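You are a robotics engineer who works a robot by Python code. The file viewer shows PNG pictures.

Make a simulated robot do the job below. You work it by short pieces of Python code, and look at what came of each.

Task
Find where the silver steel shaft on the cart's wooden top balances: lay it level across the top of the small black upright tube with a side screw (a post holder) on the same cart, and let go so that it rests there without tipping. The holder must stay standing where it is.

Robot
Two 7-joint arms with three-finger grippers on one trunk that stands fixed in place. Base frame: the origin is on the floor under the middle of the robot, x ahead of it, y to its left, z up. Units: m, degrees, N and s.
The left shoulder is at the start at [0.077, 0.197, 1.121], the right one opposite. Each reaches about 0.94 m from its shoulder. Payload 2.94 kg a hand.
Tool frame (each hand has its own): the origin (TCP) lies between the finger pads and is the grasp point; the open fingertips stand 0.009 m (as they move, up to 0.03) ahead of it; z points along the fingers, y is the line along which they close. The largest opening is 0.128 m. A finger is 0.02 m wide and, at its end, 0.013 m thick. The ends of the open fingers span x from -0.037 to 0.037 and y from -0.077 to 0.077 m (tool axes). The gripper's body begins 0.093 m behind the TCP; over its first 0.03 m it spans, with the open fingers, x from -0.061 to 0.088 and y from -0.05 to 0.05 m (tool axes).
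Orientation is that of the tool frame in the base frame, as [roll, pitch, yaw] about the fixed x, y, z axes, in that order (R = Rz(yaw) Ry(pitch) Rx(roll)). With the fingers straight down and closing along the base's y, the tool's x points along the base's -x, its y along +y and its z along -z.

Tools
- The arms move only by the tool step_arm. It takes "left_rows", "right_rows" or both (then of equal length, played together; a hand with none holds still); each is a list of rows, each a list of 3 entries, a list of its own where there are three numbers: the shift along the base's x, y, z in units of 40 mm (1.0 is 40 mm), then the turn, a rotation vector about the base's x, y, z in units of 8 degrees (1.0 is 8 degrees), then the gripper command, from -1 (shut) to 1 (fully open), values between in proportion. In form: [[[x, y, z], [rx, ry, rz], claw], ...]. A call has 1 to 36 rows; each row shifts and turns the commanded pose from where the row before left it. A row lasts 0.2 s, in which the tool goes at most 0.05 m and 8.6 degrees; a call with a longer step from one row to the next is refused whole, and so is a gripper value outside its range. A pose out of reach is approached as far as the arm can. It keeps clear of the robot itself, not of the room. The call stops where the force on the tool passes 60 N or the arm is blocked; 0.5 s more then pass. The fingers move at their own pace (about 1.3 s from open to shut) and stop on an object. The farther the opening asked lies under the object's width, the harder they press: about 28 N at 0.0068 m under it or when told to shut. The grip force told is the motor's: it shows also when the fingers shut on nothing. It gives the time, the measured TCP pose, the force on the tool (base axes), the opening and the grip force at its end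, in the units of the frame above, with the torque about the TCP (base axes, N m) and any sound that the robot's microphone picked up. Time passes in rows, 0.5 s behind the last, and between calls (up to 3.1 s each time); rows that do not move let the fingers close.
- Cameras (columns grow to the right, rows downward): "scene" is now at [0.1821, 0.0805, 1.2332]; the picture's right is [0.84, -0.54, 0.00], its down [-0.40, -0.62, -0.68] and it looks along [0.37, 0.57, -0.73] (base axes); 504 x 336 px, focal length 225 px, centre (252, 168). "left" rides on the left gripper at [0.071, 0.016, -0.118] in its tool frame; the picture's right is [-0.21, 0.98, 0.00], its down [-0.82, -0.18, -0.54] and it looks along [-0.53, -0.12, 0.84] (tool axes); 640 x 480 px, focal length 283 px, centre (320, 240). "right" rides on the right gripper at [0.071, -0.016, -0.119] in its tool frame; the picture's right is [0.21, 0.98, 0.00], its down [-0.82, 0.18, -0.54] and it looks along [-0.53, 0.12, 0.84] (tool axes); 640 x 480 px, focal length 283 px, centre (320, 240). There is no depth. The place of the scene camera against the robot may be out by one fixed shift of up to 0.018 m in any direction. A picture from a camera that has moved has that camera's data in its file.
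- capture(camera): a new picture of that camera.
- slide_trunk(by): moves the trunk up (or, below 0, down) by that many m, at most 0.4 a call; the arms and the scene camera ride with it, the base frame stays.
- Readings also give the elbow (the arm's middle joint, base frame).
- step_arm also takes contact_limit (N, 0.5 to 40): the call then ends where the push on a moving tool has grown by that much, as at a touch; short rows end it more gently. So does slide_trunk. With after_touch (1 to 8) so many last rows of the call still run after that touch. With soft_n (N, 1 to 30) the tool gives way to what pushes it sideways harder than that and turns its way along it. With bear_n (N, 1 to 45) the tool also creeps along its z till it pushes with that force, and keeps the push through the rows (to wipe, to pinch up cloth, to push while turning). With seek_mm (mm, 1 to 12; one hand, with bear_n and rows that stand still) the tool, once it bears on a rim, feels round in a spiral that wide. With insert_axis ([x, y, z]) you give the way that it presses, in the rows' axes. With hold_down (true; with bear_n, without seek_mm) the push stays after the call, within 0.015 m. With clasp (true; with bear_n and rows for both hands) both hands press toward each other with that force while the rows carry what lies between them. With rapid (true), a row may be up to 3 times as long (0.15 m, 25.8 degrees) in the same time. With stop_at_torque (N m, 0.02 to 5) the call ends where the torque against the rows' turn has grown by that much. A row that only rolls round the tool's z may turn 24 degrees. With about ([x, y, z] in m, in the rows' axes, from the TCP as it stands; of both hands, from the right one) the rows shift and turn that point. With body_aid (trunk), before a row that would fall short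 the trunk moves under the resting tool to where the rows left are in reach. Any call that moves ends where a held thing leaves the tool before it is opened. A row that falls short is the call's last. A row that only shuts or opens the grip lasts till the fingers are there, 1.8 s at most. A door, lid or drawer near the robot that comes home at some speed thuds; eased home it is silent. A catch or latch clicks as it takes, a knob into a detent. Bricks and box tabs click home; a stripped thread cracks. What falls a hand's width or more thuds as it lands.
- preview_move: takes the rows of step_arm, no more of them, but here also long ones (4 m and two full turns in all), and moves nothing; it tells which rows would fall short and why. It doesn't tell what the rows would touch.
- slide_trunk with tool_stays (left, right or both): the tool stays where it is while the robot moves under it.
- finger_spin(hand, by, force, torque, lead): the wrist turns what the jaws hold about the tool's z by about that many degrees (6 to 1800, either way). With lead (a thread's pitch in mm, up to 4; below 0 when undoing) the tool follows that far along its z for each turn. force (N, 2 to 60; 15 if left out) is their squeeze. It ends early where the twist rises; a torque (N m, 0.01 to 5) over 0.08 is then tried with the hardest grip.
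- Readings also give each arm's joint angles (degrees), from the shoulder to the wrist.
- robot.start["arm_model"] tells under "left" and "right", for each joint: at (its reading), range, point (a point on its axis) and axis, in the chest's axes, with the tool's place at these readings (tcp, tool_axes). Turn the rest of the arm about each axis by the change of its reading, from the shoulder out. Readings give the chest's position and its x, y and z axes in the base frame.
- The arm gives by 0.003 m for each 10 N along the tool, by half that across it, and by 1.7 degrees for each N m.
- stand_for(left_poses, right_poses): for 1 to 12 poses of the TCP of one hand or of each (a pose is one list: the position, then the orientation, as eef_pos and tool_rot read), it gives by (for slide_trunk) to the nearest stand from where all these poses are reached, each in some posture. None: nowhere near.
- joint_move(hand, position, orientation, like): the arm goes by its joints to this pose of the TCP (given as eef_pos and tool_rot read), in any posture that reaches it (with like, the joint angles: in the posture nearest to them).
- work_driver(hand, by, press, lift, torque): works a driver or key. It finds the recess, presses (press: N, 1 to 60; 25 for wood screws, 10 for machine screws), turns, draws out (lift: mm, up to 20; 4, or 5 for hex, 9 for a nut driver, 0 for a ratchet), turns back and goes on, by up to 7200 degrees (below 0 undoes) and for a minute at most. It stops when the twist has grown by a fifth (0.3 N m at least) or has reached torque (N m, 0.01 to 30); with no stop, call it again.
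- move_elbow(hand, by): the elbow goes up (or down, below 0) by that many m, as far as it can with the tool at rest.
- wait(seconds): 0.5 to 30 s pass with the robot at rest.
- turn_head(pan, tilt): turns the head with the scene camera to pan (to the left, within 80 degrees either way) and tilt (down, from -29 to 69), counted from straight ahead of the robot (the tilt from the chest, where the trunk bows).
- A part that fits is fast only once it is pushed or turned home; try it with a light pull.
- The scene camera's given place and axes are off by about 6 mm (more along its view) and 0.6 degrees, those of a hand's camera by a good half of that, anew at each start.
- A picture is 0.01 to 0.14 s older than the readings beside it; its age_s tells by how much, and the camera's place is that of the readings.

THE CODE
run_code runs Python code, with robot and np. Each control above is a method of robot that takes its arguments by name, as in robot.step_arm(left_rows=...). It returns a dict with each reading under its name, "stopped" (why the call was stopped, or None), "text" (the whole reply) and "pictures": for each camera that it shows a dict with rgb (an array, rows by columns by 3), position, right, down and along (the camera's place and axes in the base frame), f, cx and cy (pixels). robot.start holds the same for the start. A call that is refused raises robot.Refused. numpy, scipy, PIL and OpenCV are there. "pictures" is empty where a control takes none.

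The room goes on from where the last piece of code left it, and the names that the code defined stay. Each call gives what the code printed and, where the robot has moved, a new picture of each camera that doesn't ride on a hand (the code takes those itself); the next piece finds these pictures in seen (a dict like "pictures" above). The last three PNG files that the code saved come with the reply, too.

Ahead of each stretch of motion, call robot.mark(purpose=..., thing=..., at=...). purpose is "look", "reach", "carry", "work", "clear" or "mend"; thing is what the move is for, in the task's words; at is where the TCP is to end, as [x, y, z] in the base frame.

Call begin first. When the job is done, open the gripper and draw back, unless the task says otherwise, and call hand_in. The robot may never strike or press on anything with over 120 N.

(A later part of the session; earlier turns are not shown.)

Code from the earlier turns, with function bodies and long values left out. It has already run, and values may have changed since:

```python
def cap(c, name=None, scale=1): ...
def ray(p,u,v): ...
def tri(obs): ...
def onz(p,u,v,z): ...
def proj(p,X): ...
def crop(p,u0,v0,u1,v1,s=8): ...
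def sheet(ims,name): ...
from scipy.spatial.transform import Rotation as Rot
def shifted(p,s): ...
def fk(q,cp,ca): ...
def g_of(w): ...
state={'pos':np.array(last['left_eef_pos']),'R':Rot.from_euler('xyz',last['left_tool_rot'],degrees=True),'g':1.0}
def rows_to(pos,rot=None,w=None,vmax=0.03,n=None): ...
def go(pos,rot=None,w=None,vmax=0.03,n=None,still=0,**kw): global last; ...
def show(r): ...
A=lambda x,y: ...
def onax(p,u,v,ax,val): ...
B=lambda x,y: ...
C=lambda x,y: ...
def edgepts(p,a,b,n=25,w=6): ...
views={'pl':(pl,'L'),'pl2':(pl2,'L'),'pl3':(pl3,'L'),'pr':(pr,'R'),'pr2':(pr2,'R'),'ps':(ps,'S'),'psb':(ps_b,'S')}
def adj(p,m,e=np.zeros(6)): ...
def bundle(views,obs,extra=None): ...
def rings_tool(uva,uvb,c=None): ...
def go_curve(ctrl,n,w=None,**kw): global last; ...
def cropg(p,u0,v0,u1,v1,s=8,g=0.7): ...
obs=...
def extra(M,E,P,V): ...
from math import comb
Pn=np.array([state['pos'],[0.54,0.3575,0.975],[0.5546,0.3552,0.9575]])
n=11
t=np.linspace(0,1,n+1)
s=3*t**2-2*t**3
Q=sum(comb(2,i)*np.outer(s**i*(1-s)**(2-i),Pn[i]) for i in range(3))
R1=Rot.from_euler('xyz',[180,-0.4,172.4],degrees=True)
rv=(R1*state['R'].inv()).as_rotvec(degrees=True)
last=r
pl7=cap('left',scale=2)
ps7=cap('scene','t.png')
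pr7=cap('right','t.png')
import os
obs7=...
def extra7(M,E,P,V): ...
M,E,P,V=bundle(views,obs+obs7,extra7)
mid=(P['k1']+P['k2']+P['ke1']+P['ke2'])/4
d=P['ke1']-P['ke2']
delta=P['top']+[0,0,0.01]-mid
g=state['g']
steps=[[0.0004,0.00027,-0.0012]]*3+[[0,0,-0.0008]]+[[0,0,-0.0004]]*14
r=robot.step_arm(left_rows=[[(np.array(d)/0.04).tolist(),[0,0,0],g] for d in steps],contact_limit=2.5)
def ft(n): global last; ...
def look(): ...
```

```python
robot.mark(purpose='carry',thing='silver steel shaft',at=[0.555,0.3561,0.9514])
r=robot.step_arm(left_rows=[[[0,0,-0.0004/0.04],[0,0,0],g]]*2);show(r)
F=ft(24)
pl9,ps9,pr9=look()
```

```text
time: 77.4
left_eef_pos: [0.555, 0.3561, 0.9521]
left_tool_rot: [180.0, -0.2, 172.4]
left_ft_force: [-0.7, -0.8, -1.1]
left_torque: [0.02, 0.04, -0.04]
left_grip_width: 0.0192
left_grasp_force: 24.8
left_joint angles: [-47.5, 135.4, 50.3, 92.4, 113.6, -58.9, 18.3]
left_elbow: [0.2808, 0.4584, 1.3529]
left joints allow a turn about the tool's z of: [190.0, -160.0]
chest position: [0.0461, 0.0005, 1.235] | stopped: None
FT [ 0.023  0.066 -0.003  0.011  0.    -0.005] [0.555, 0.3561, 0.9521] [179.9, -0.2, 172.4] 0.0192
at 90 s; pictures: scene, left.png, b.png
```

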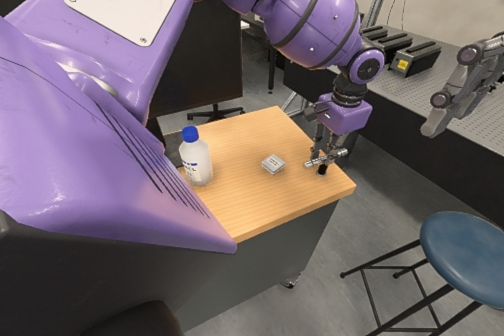

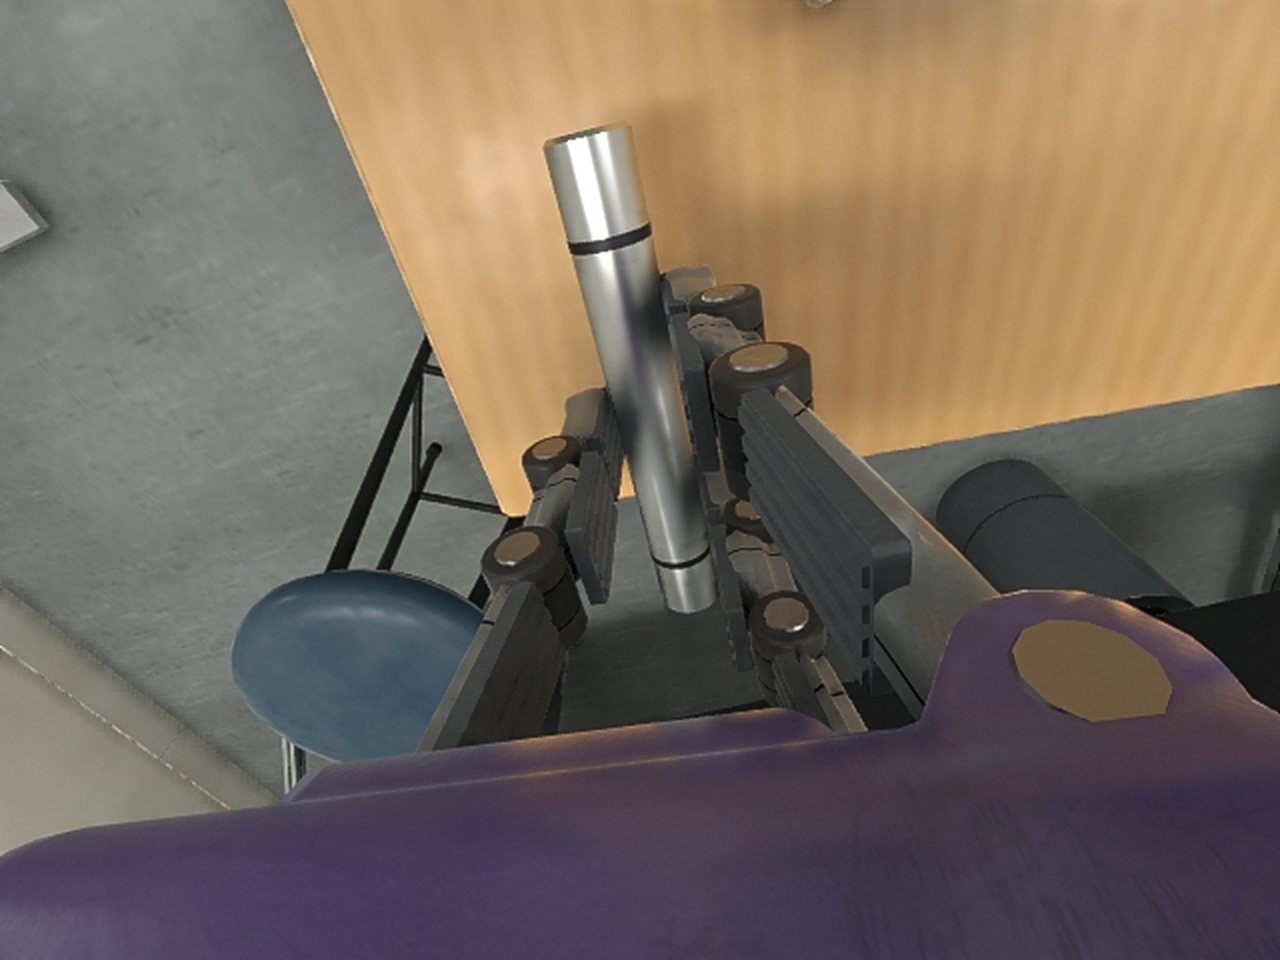

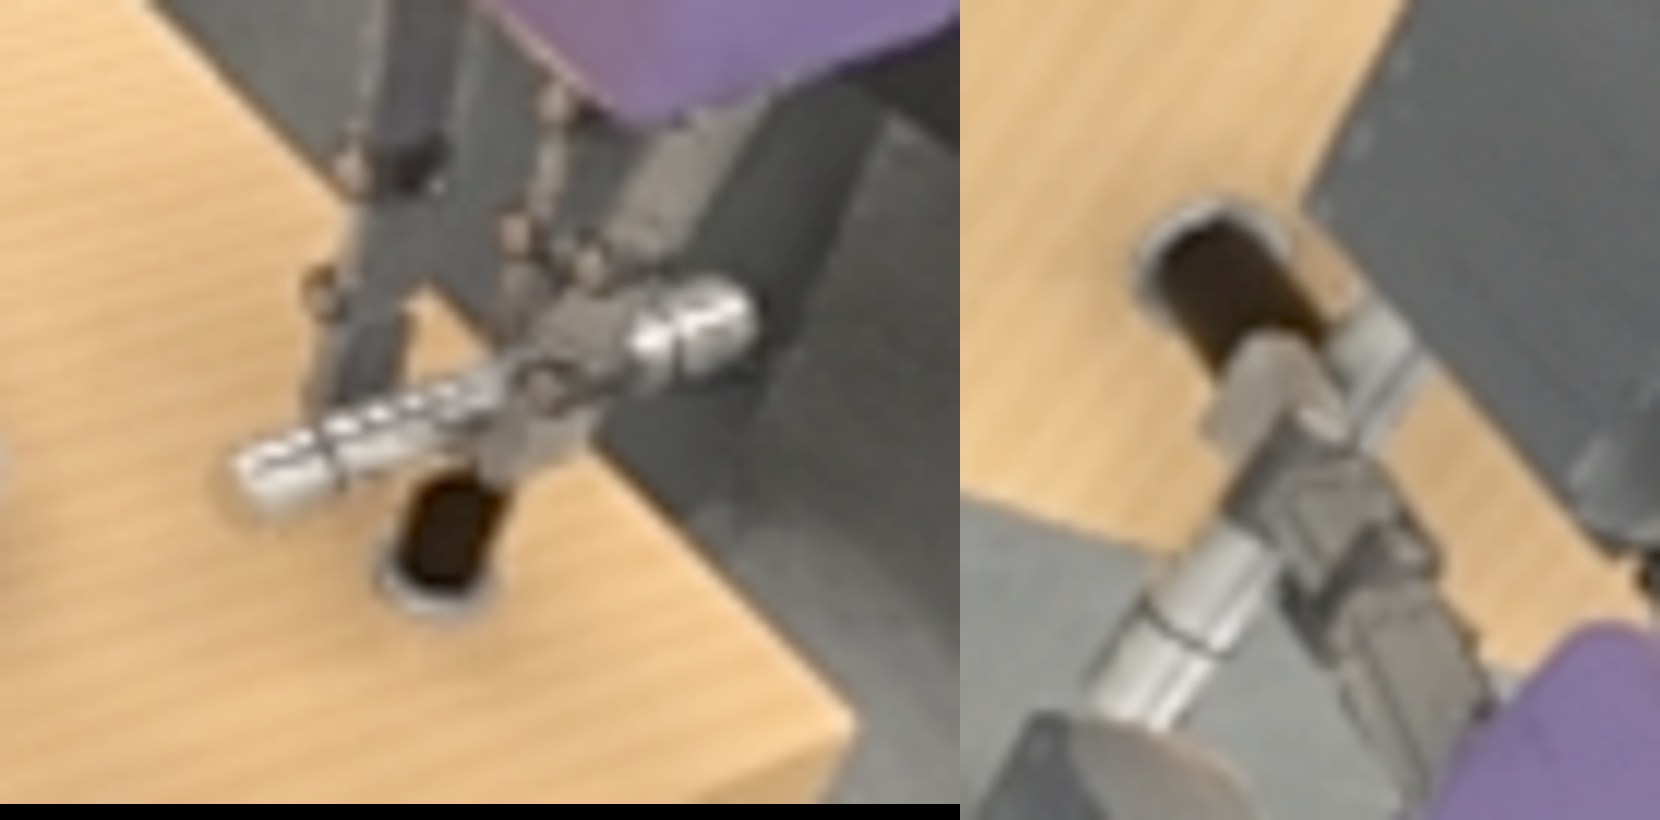

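```python
robot.mark(purpose='clear',thing='silver steel shaft',at=[0.555,0.3561,0.9521])
Z=[0,0,0]
r=robot.step_arm(left_rows=[[Z,Z,g_of(w)] for w in (0.0175,0.0175,0.0175,0.0208,0.0208,0.0208,0.0208,0.025,0.025)]);show(r)
a1=robot.capture(camera='left')['pictures']['left']
F=ft(4)
pl10,ps10,pr10=look()
sheet([crop(p,262,55,372,315,4) for p in (pl9,a1,pl10)],'c.png')
```

```text
time: 91.8
left_eef_pos: [0.5551, 0.3559, 0.9518]
left_tool_rot: [179.9, -0.2, 172.4]
left_ft_force: [0.0, 1.1, -0.1]
left_mean force: [0.01, 0.04, 0.18]
left_torque: [0.0, 0.0, -0.01]
left_grip_width: 0.0247
left_grasp_force: 0.1
left_joint angles: [-47.5, 135.4, 50.3, 92.4, 113.6, -58.8, 18.4]
left_elbow: [0.2808, 0.4584, 1.3529]
left joints allow a turn about the tool's z of: [190.0, -160.0]
chest position: [0.0461, 0.0004, 1.235] | stopped: None
FT [-0.003 -0.048 -0.053  0.008  0.002 -0.005] [0.5551, 0.3559, 0.9517] [179.9, -0.2, 172.4] 0.0247
at 94 s; pictures: scene, left.png, b.png, c.png
```

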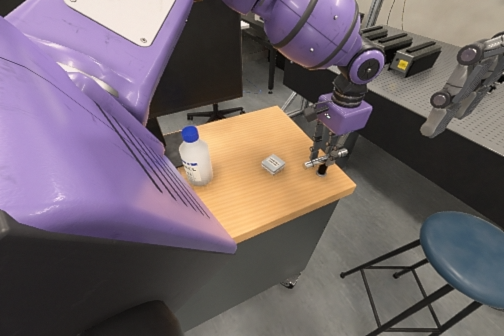

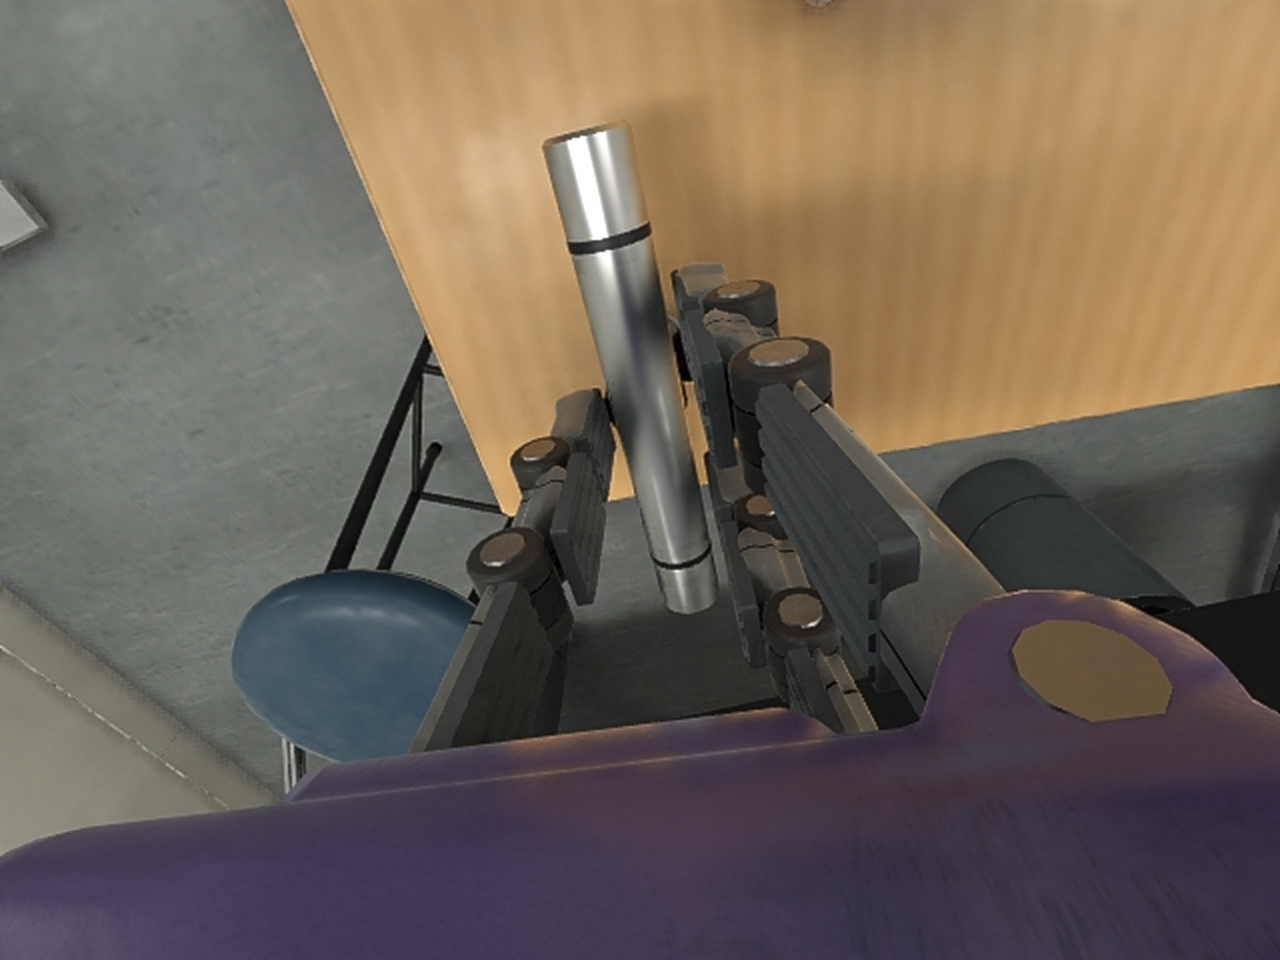

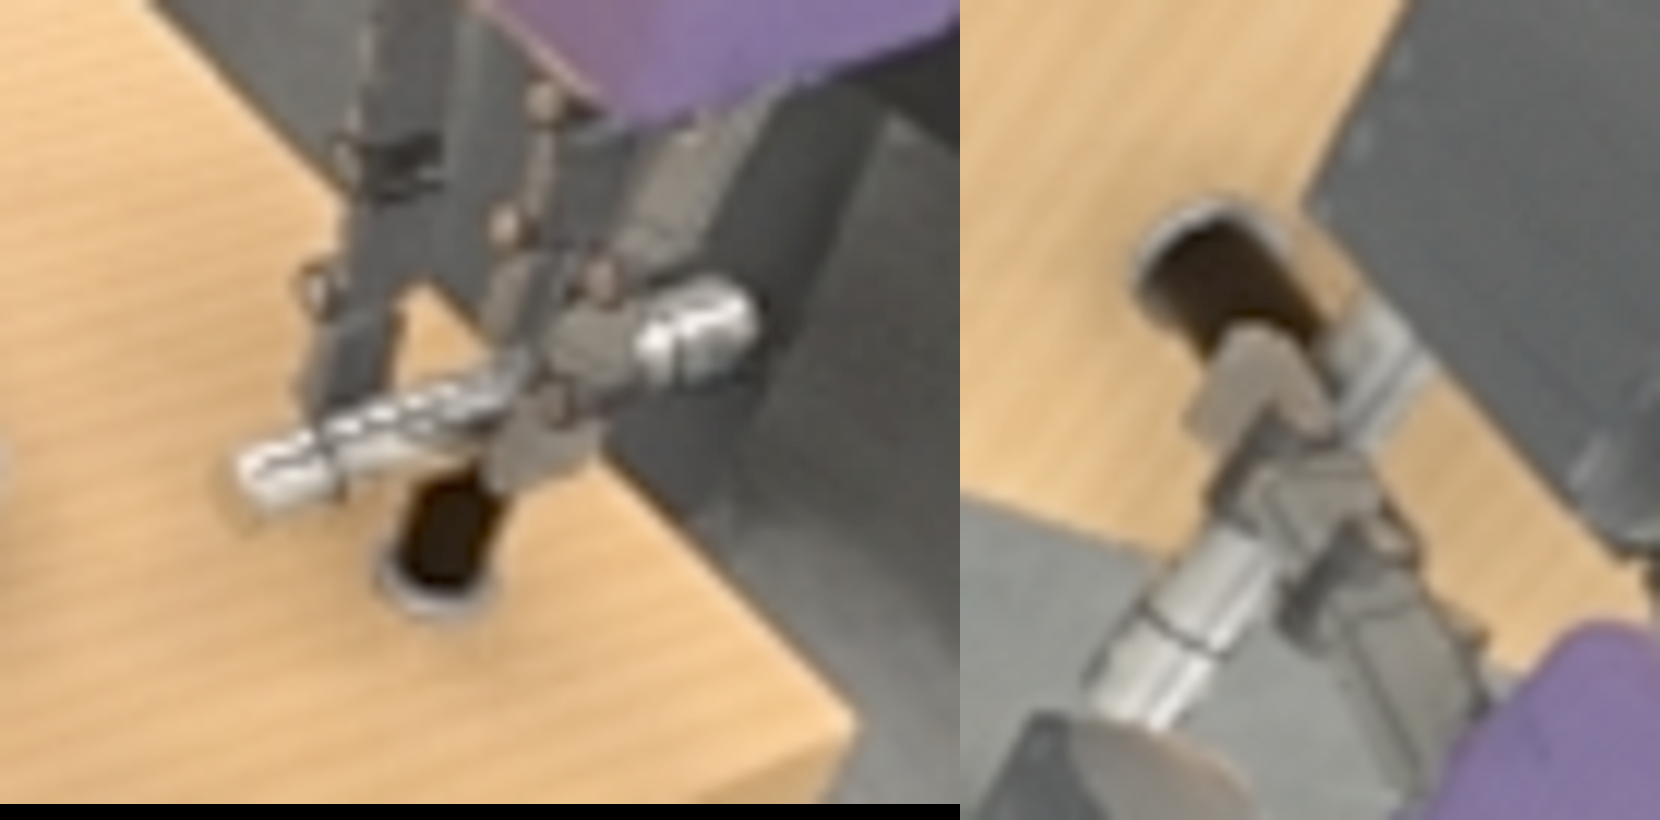

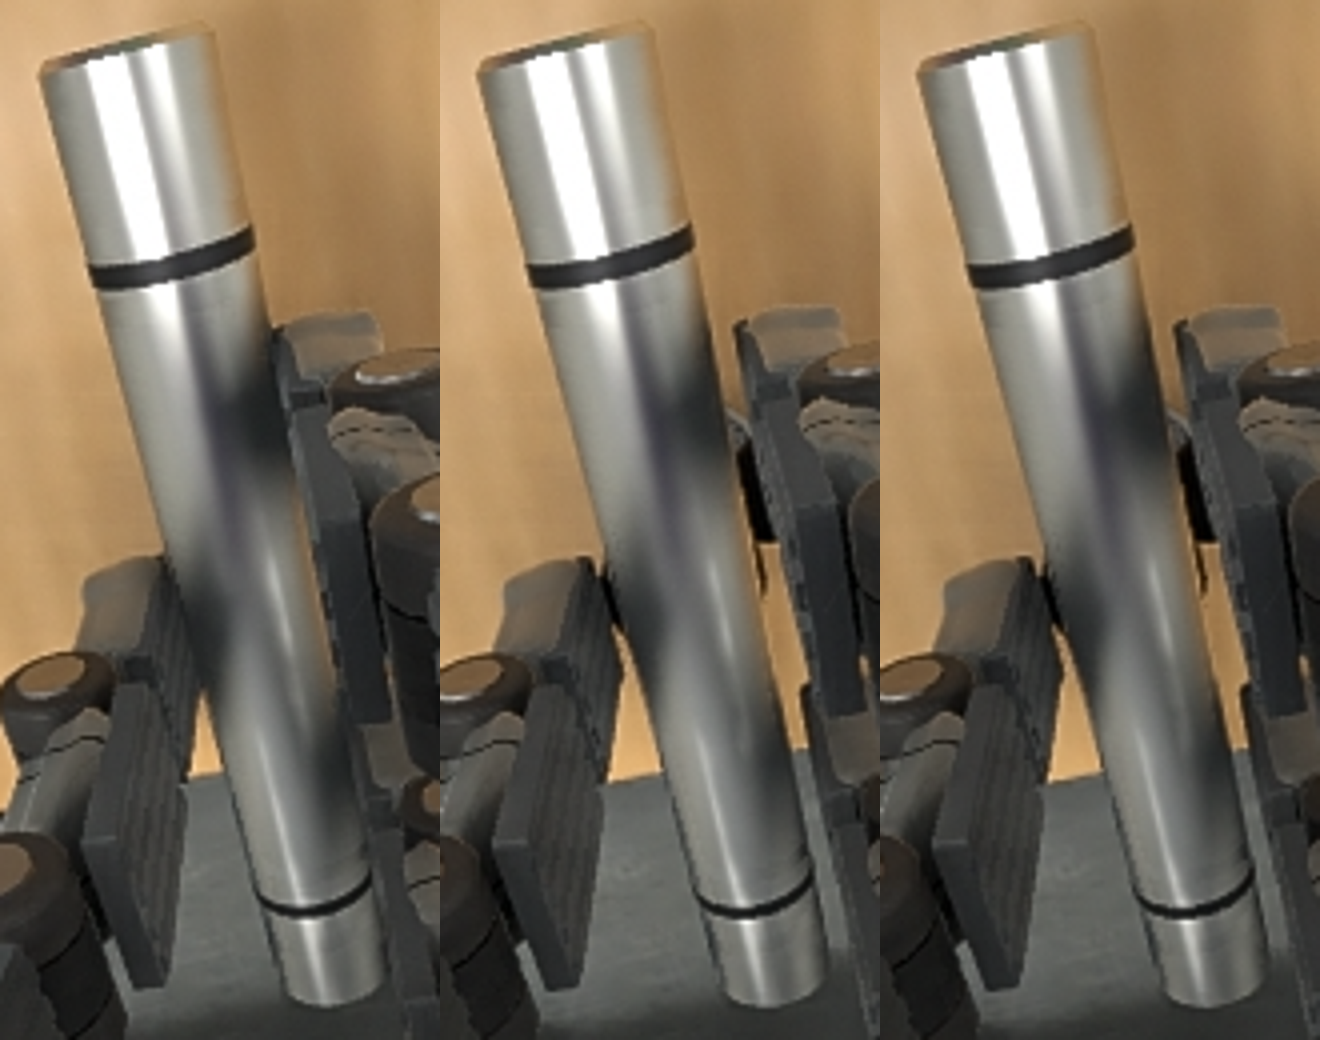

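```python
robot.mark(purpose='clear',thing='silver steel shaft',at=[0.555,0.356,1.072])
seq=[(0.0005,0.04),(0.001,0.05),(0.002,0.06),(0.005,0.07),(0.011,0.085),(0.018,0.1),(0.024,0.128),(0.025,0.128),(0.02,0.128),(0.01,0.128),(0.0035,0.128)]
r=robot.step_arm(left_rows=[[[0,0,dz/0.04],Z,g_of(w)] for dz,w in seq]);show(r)
a1=robot.capture(camera='left')['pictures']['left']
r=robot.wait(seconds=6);show(r)
pl11,ps11,pr11=look()
sheet([cropg(p,280,60,380,260,5) for p in (a1,pl11)],'c.png')
```

```text
time: 96.8
left_eef_pos: [0.5548, 0.353, 1.0715]
left_tool_rot: [-180.0, 0.0, 172.4]
left_ft_force: [-0.3, 0.2, 0.6]
left_torque: [0.01, -0.01, 0.03]
left_grip_width: 0.1278
left_grasp_force: 0.0
left_joint angles: [-33.8, 130.7, 52.3, 92.6, 116.2, -74.7, 17.8]
left_elbow: [0.246, 0.4691, 1.3863]
left joints allow a turn about the tool's z of: [190.0, -160.0]
chest position: [0.0461, 0.0003, 1.235] | stopped: None
time: 102.8
left_eef_pos: [0.5552, 0.354, 1.0708]
left_tool_rot: [179.9, 0.0, 172.4]
left_ft_force: [0.5, 0.2, -0.1]
left_mean force: [0.01, 0.0, 0.11]
left_torque: [-0.02, 0.0, 0.0]
left_grip_width: 0.1278
left_grasp_force: 0.0
left_joint angles: [-33.8, 130.7, 52.2, 92.6, 116.2, -74.7, 17.8]
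left_elbow: [0.246, 0.4691, 1.3863]
chest position: [0.0461, 0.0004, 1.235] | stopped: None
at 103 s; pictures: scene, left.png, b.png, c.png
```

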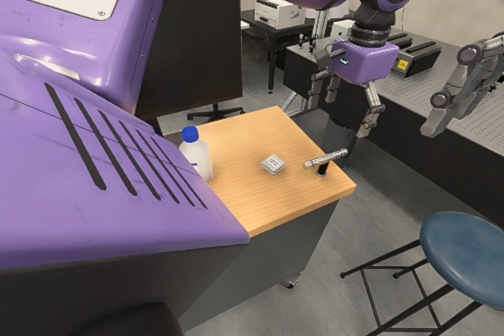

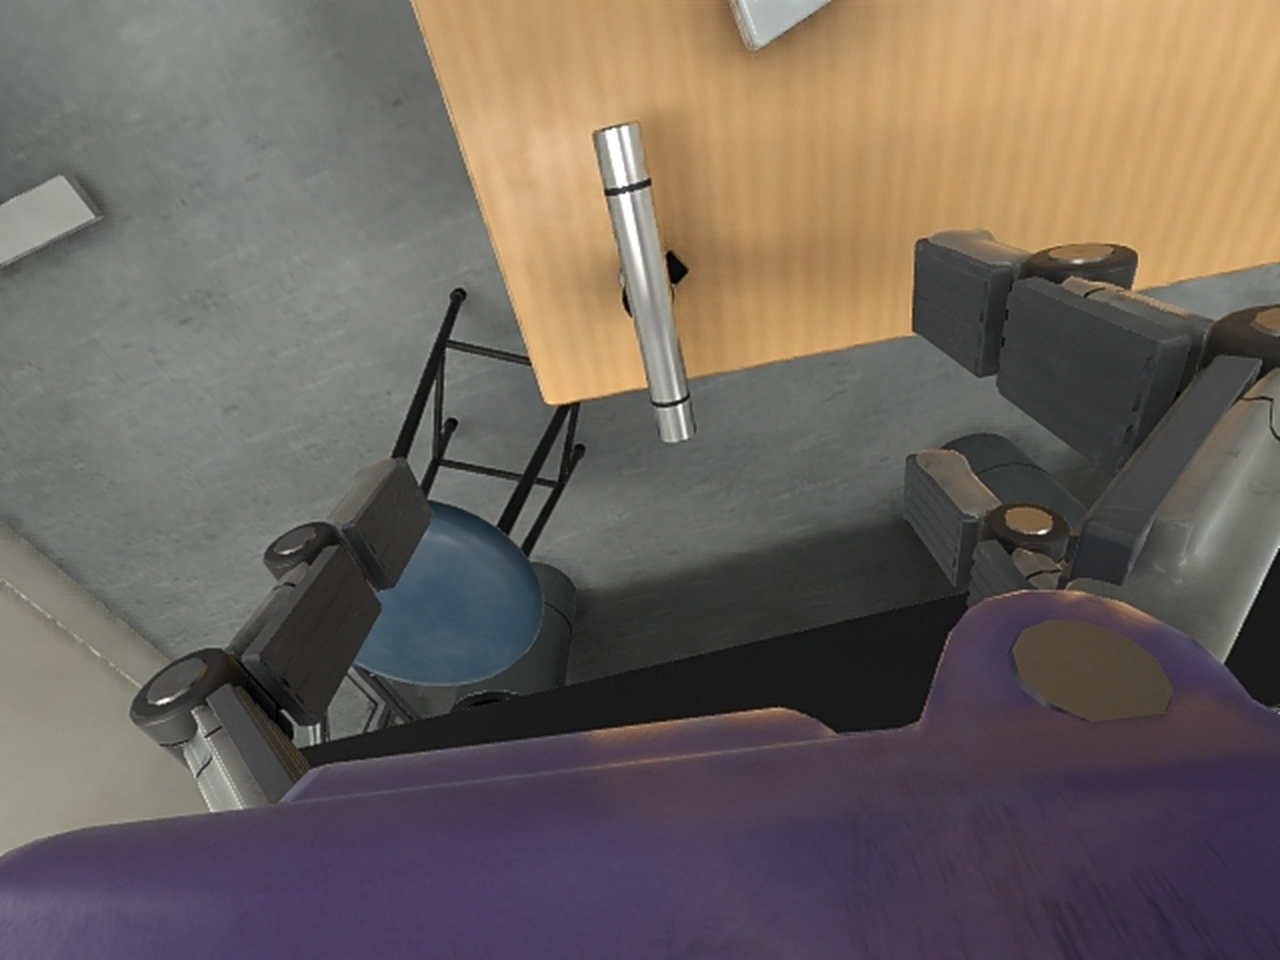

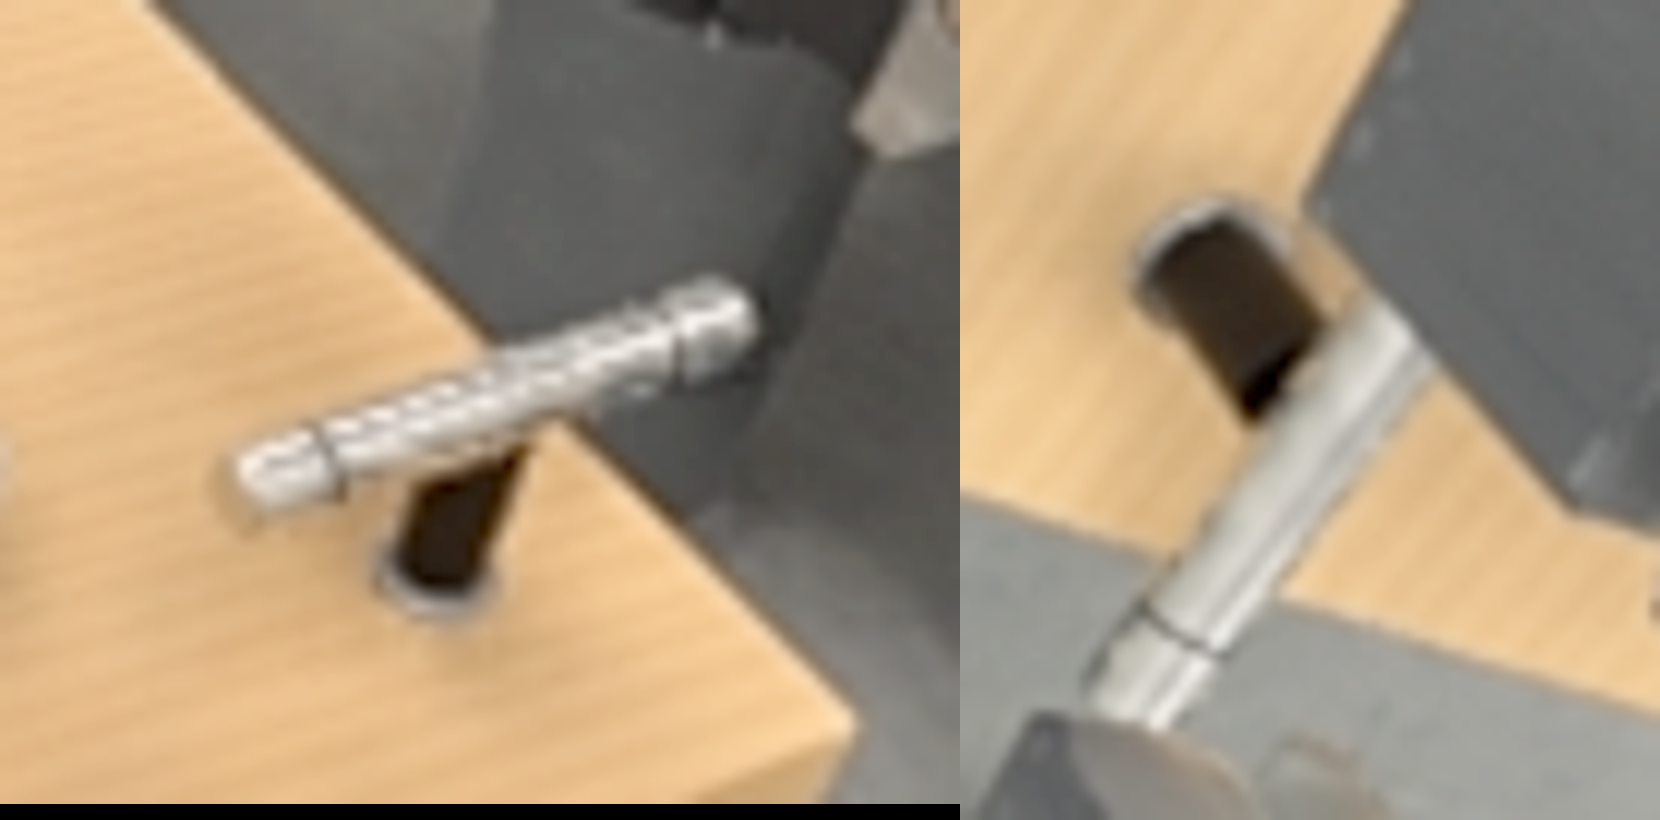

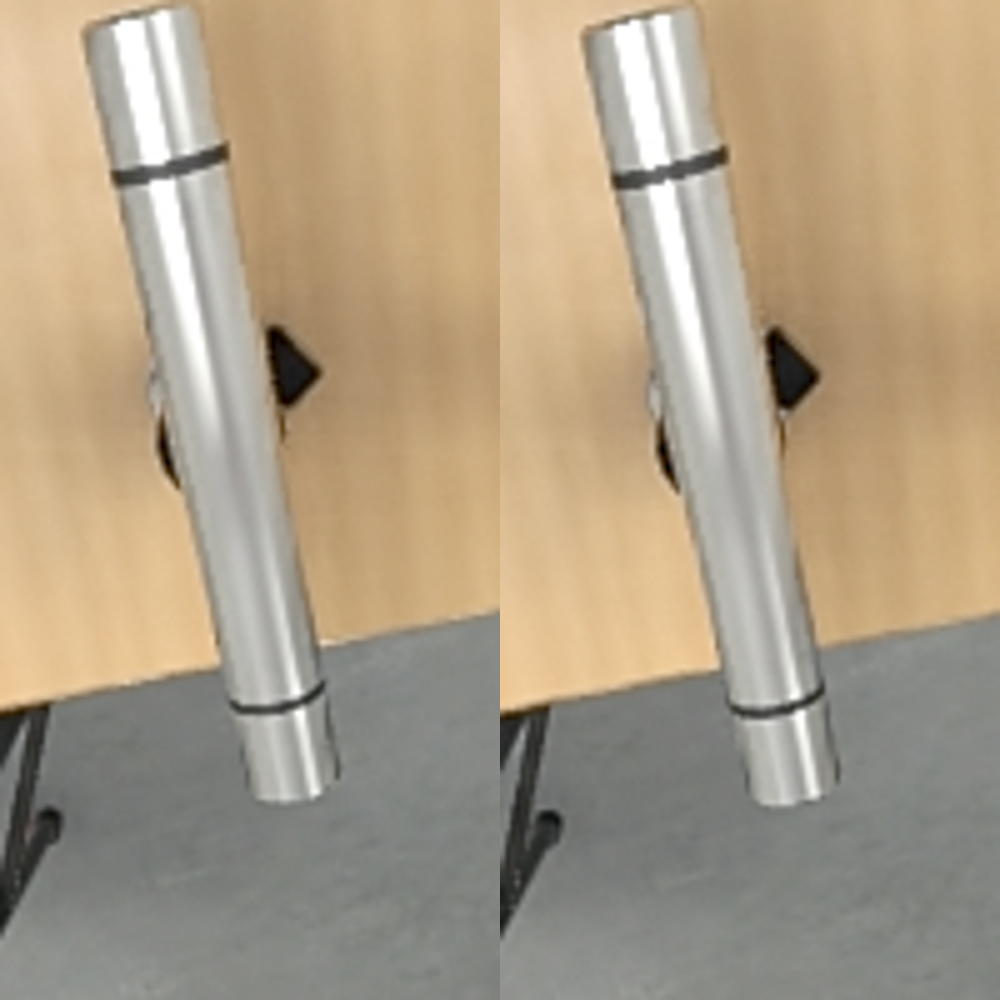

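Request:
hand_in()

```text
Handed in.
```

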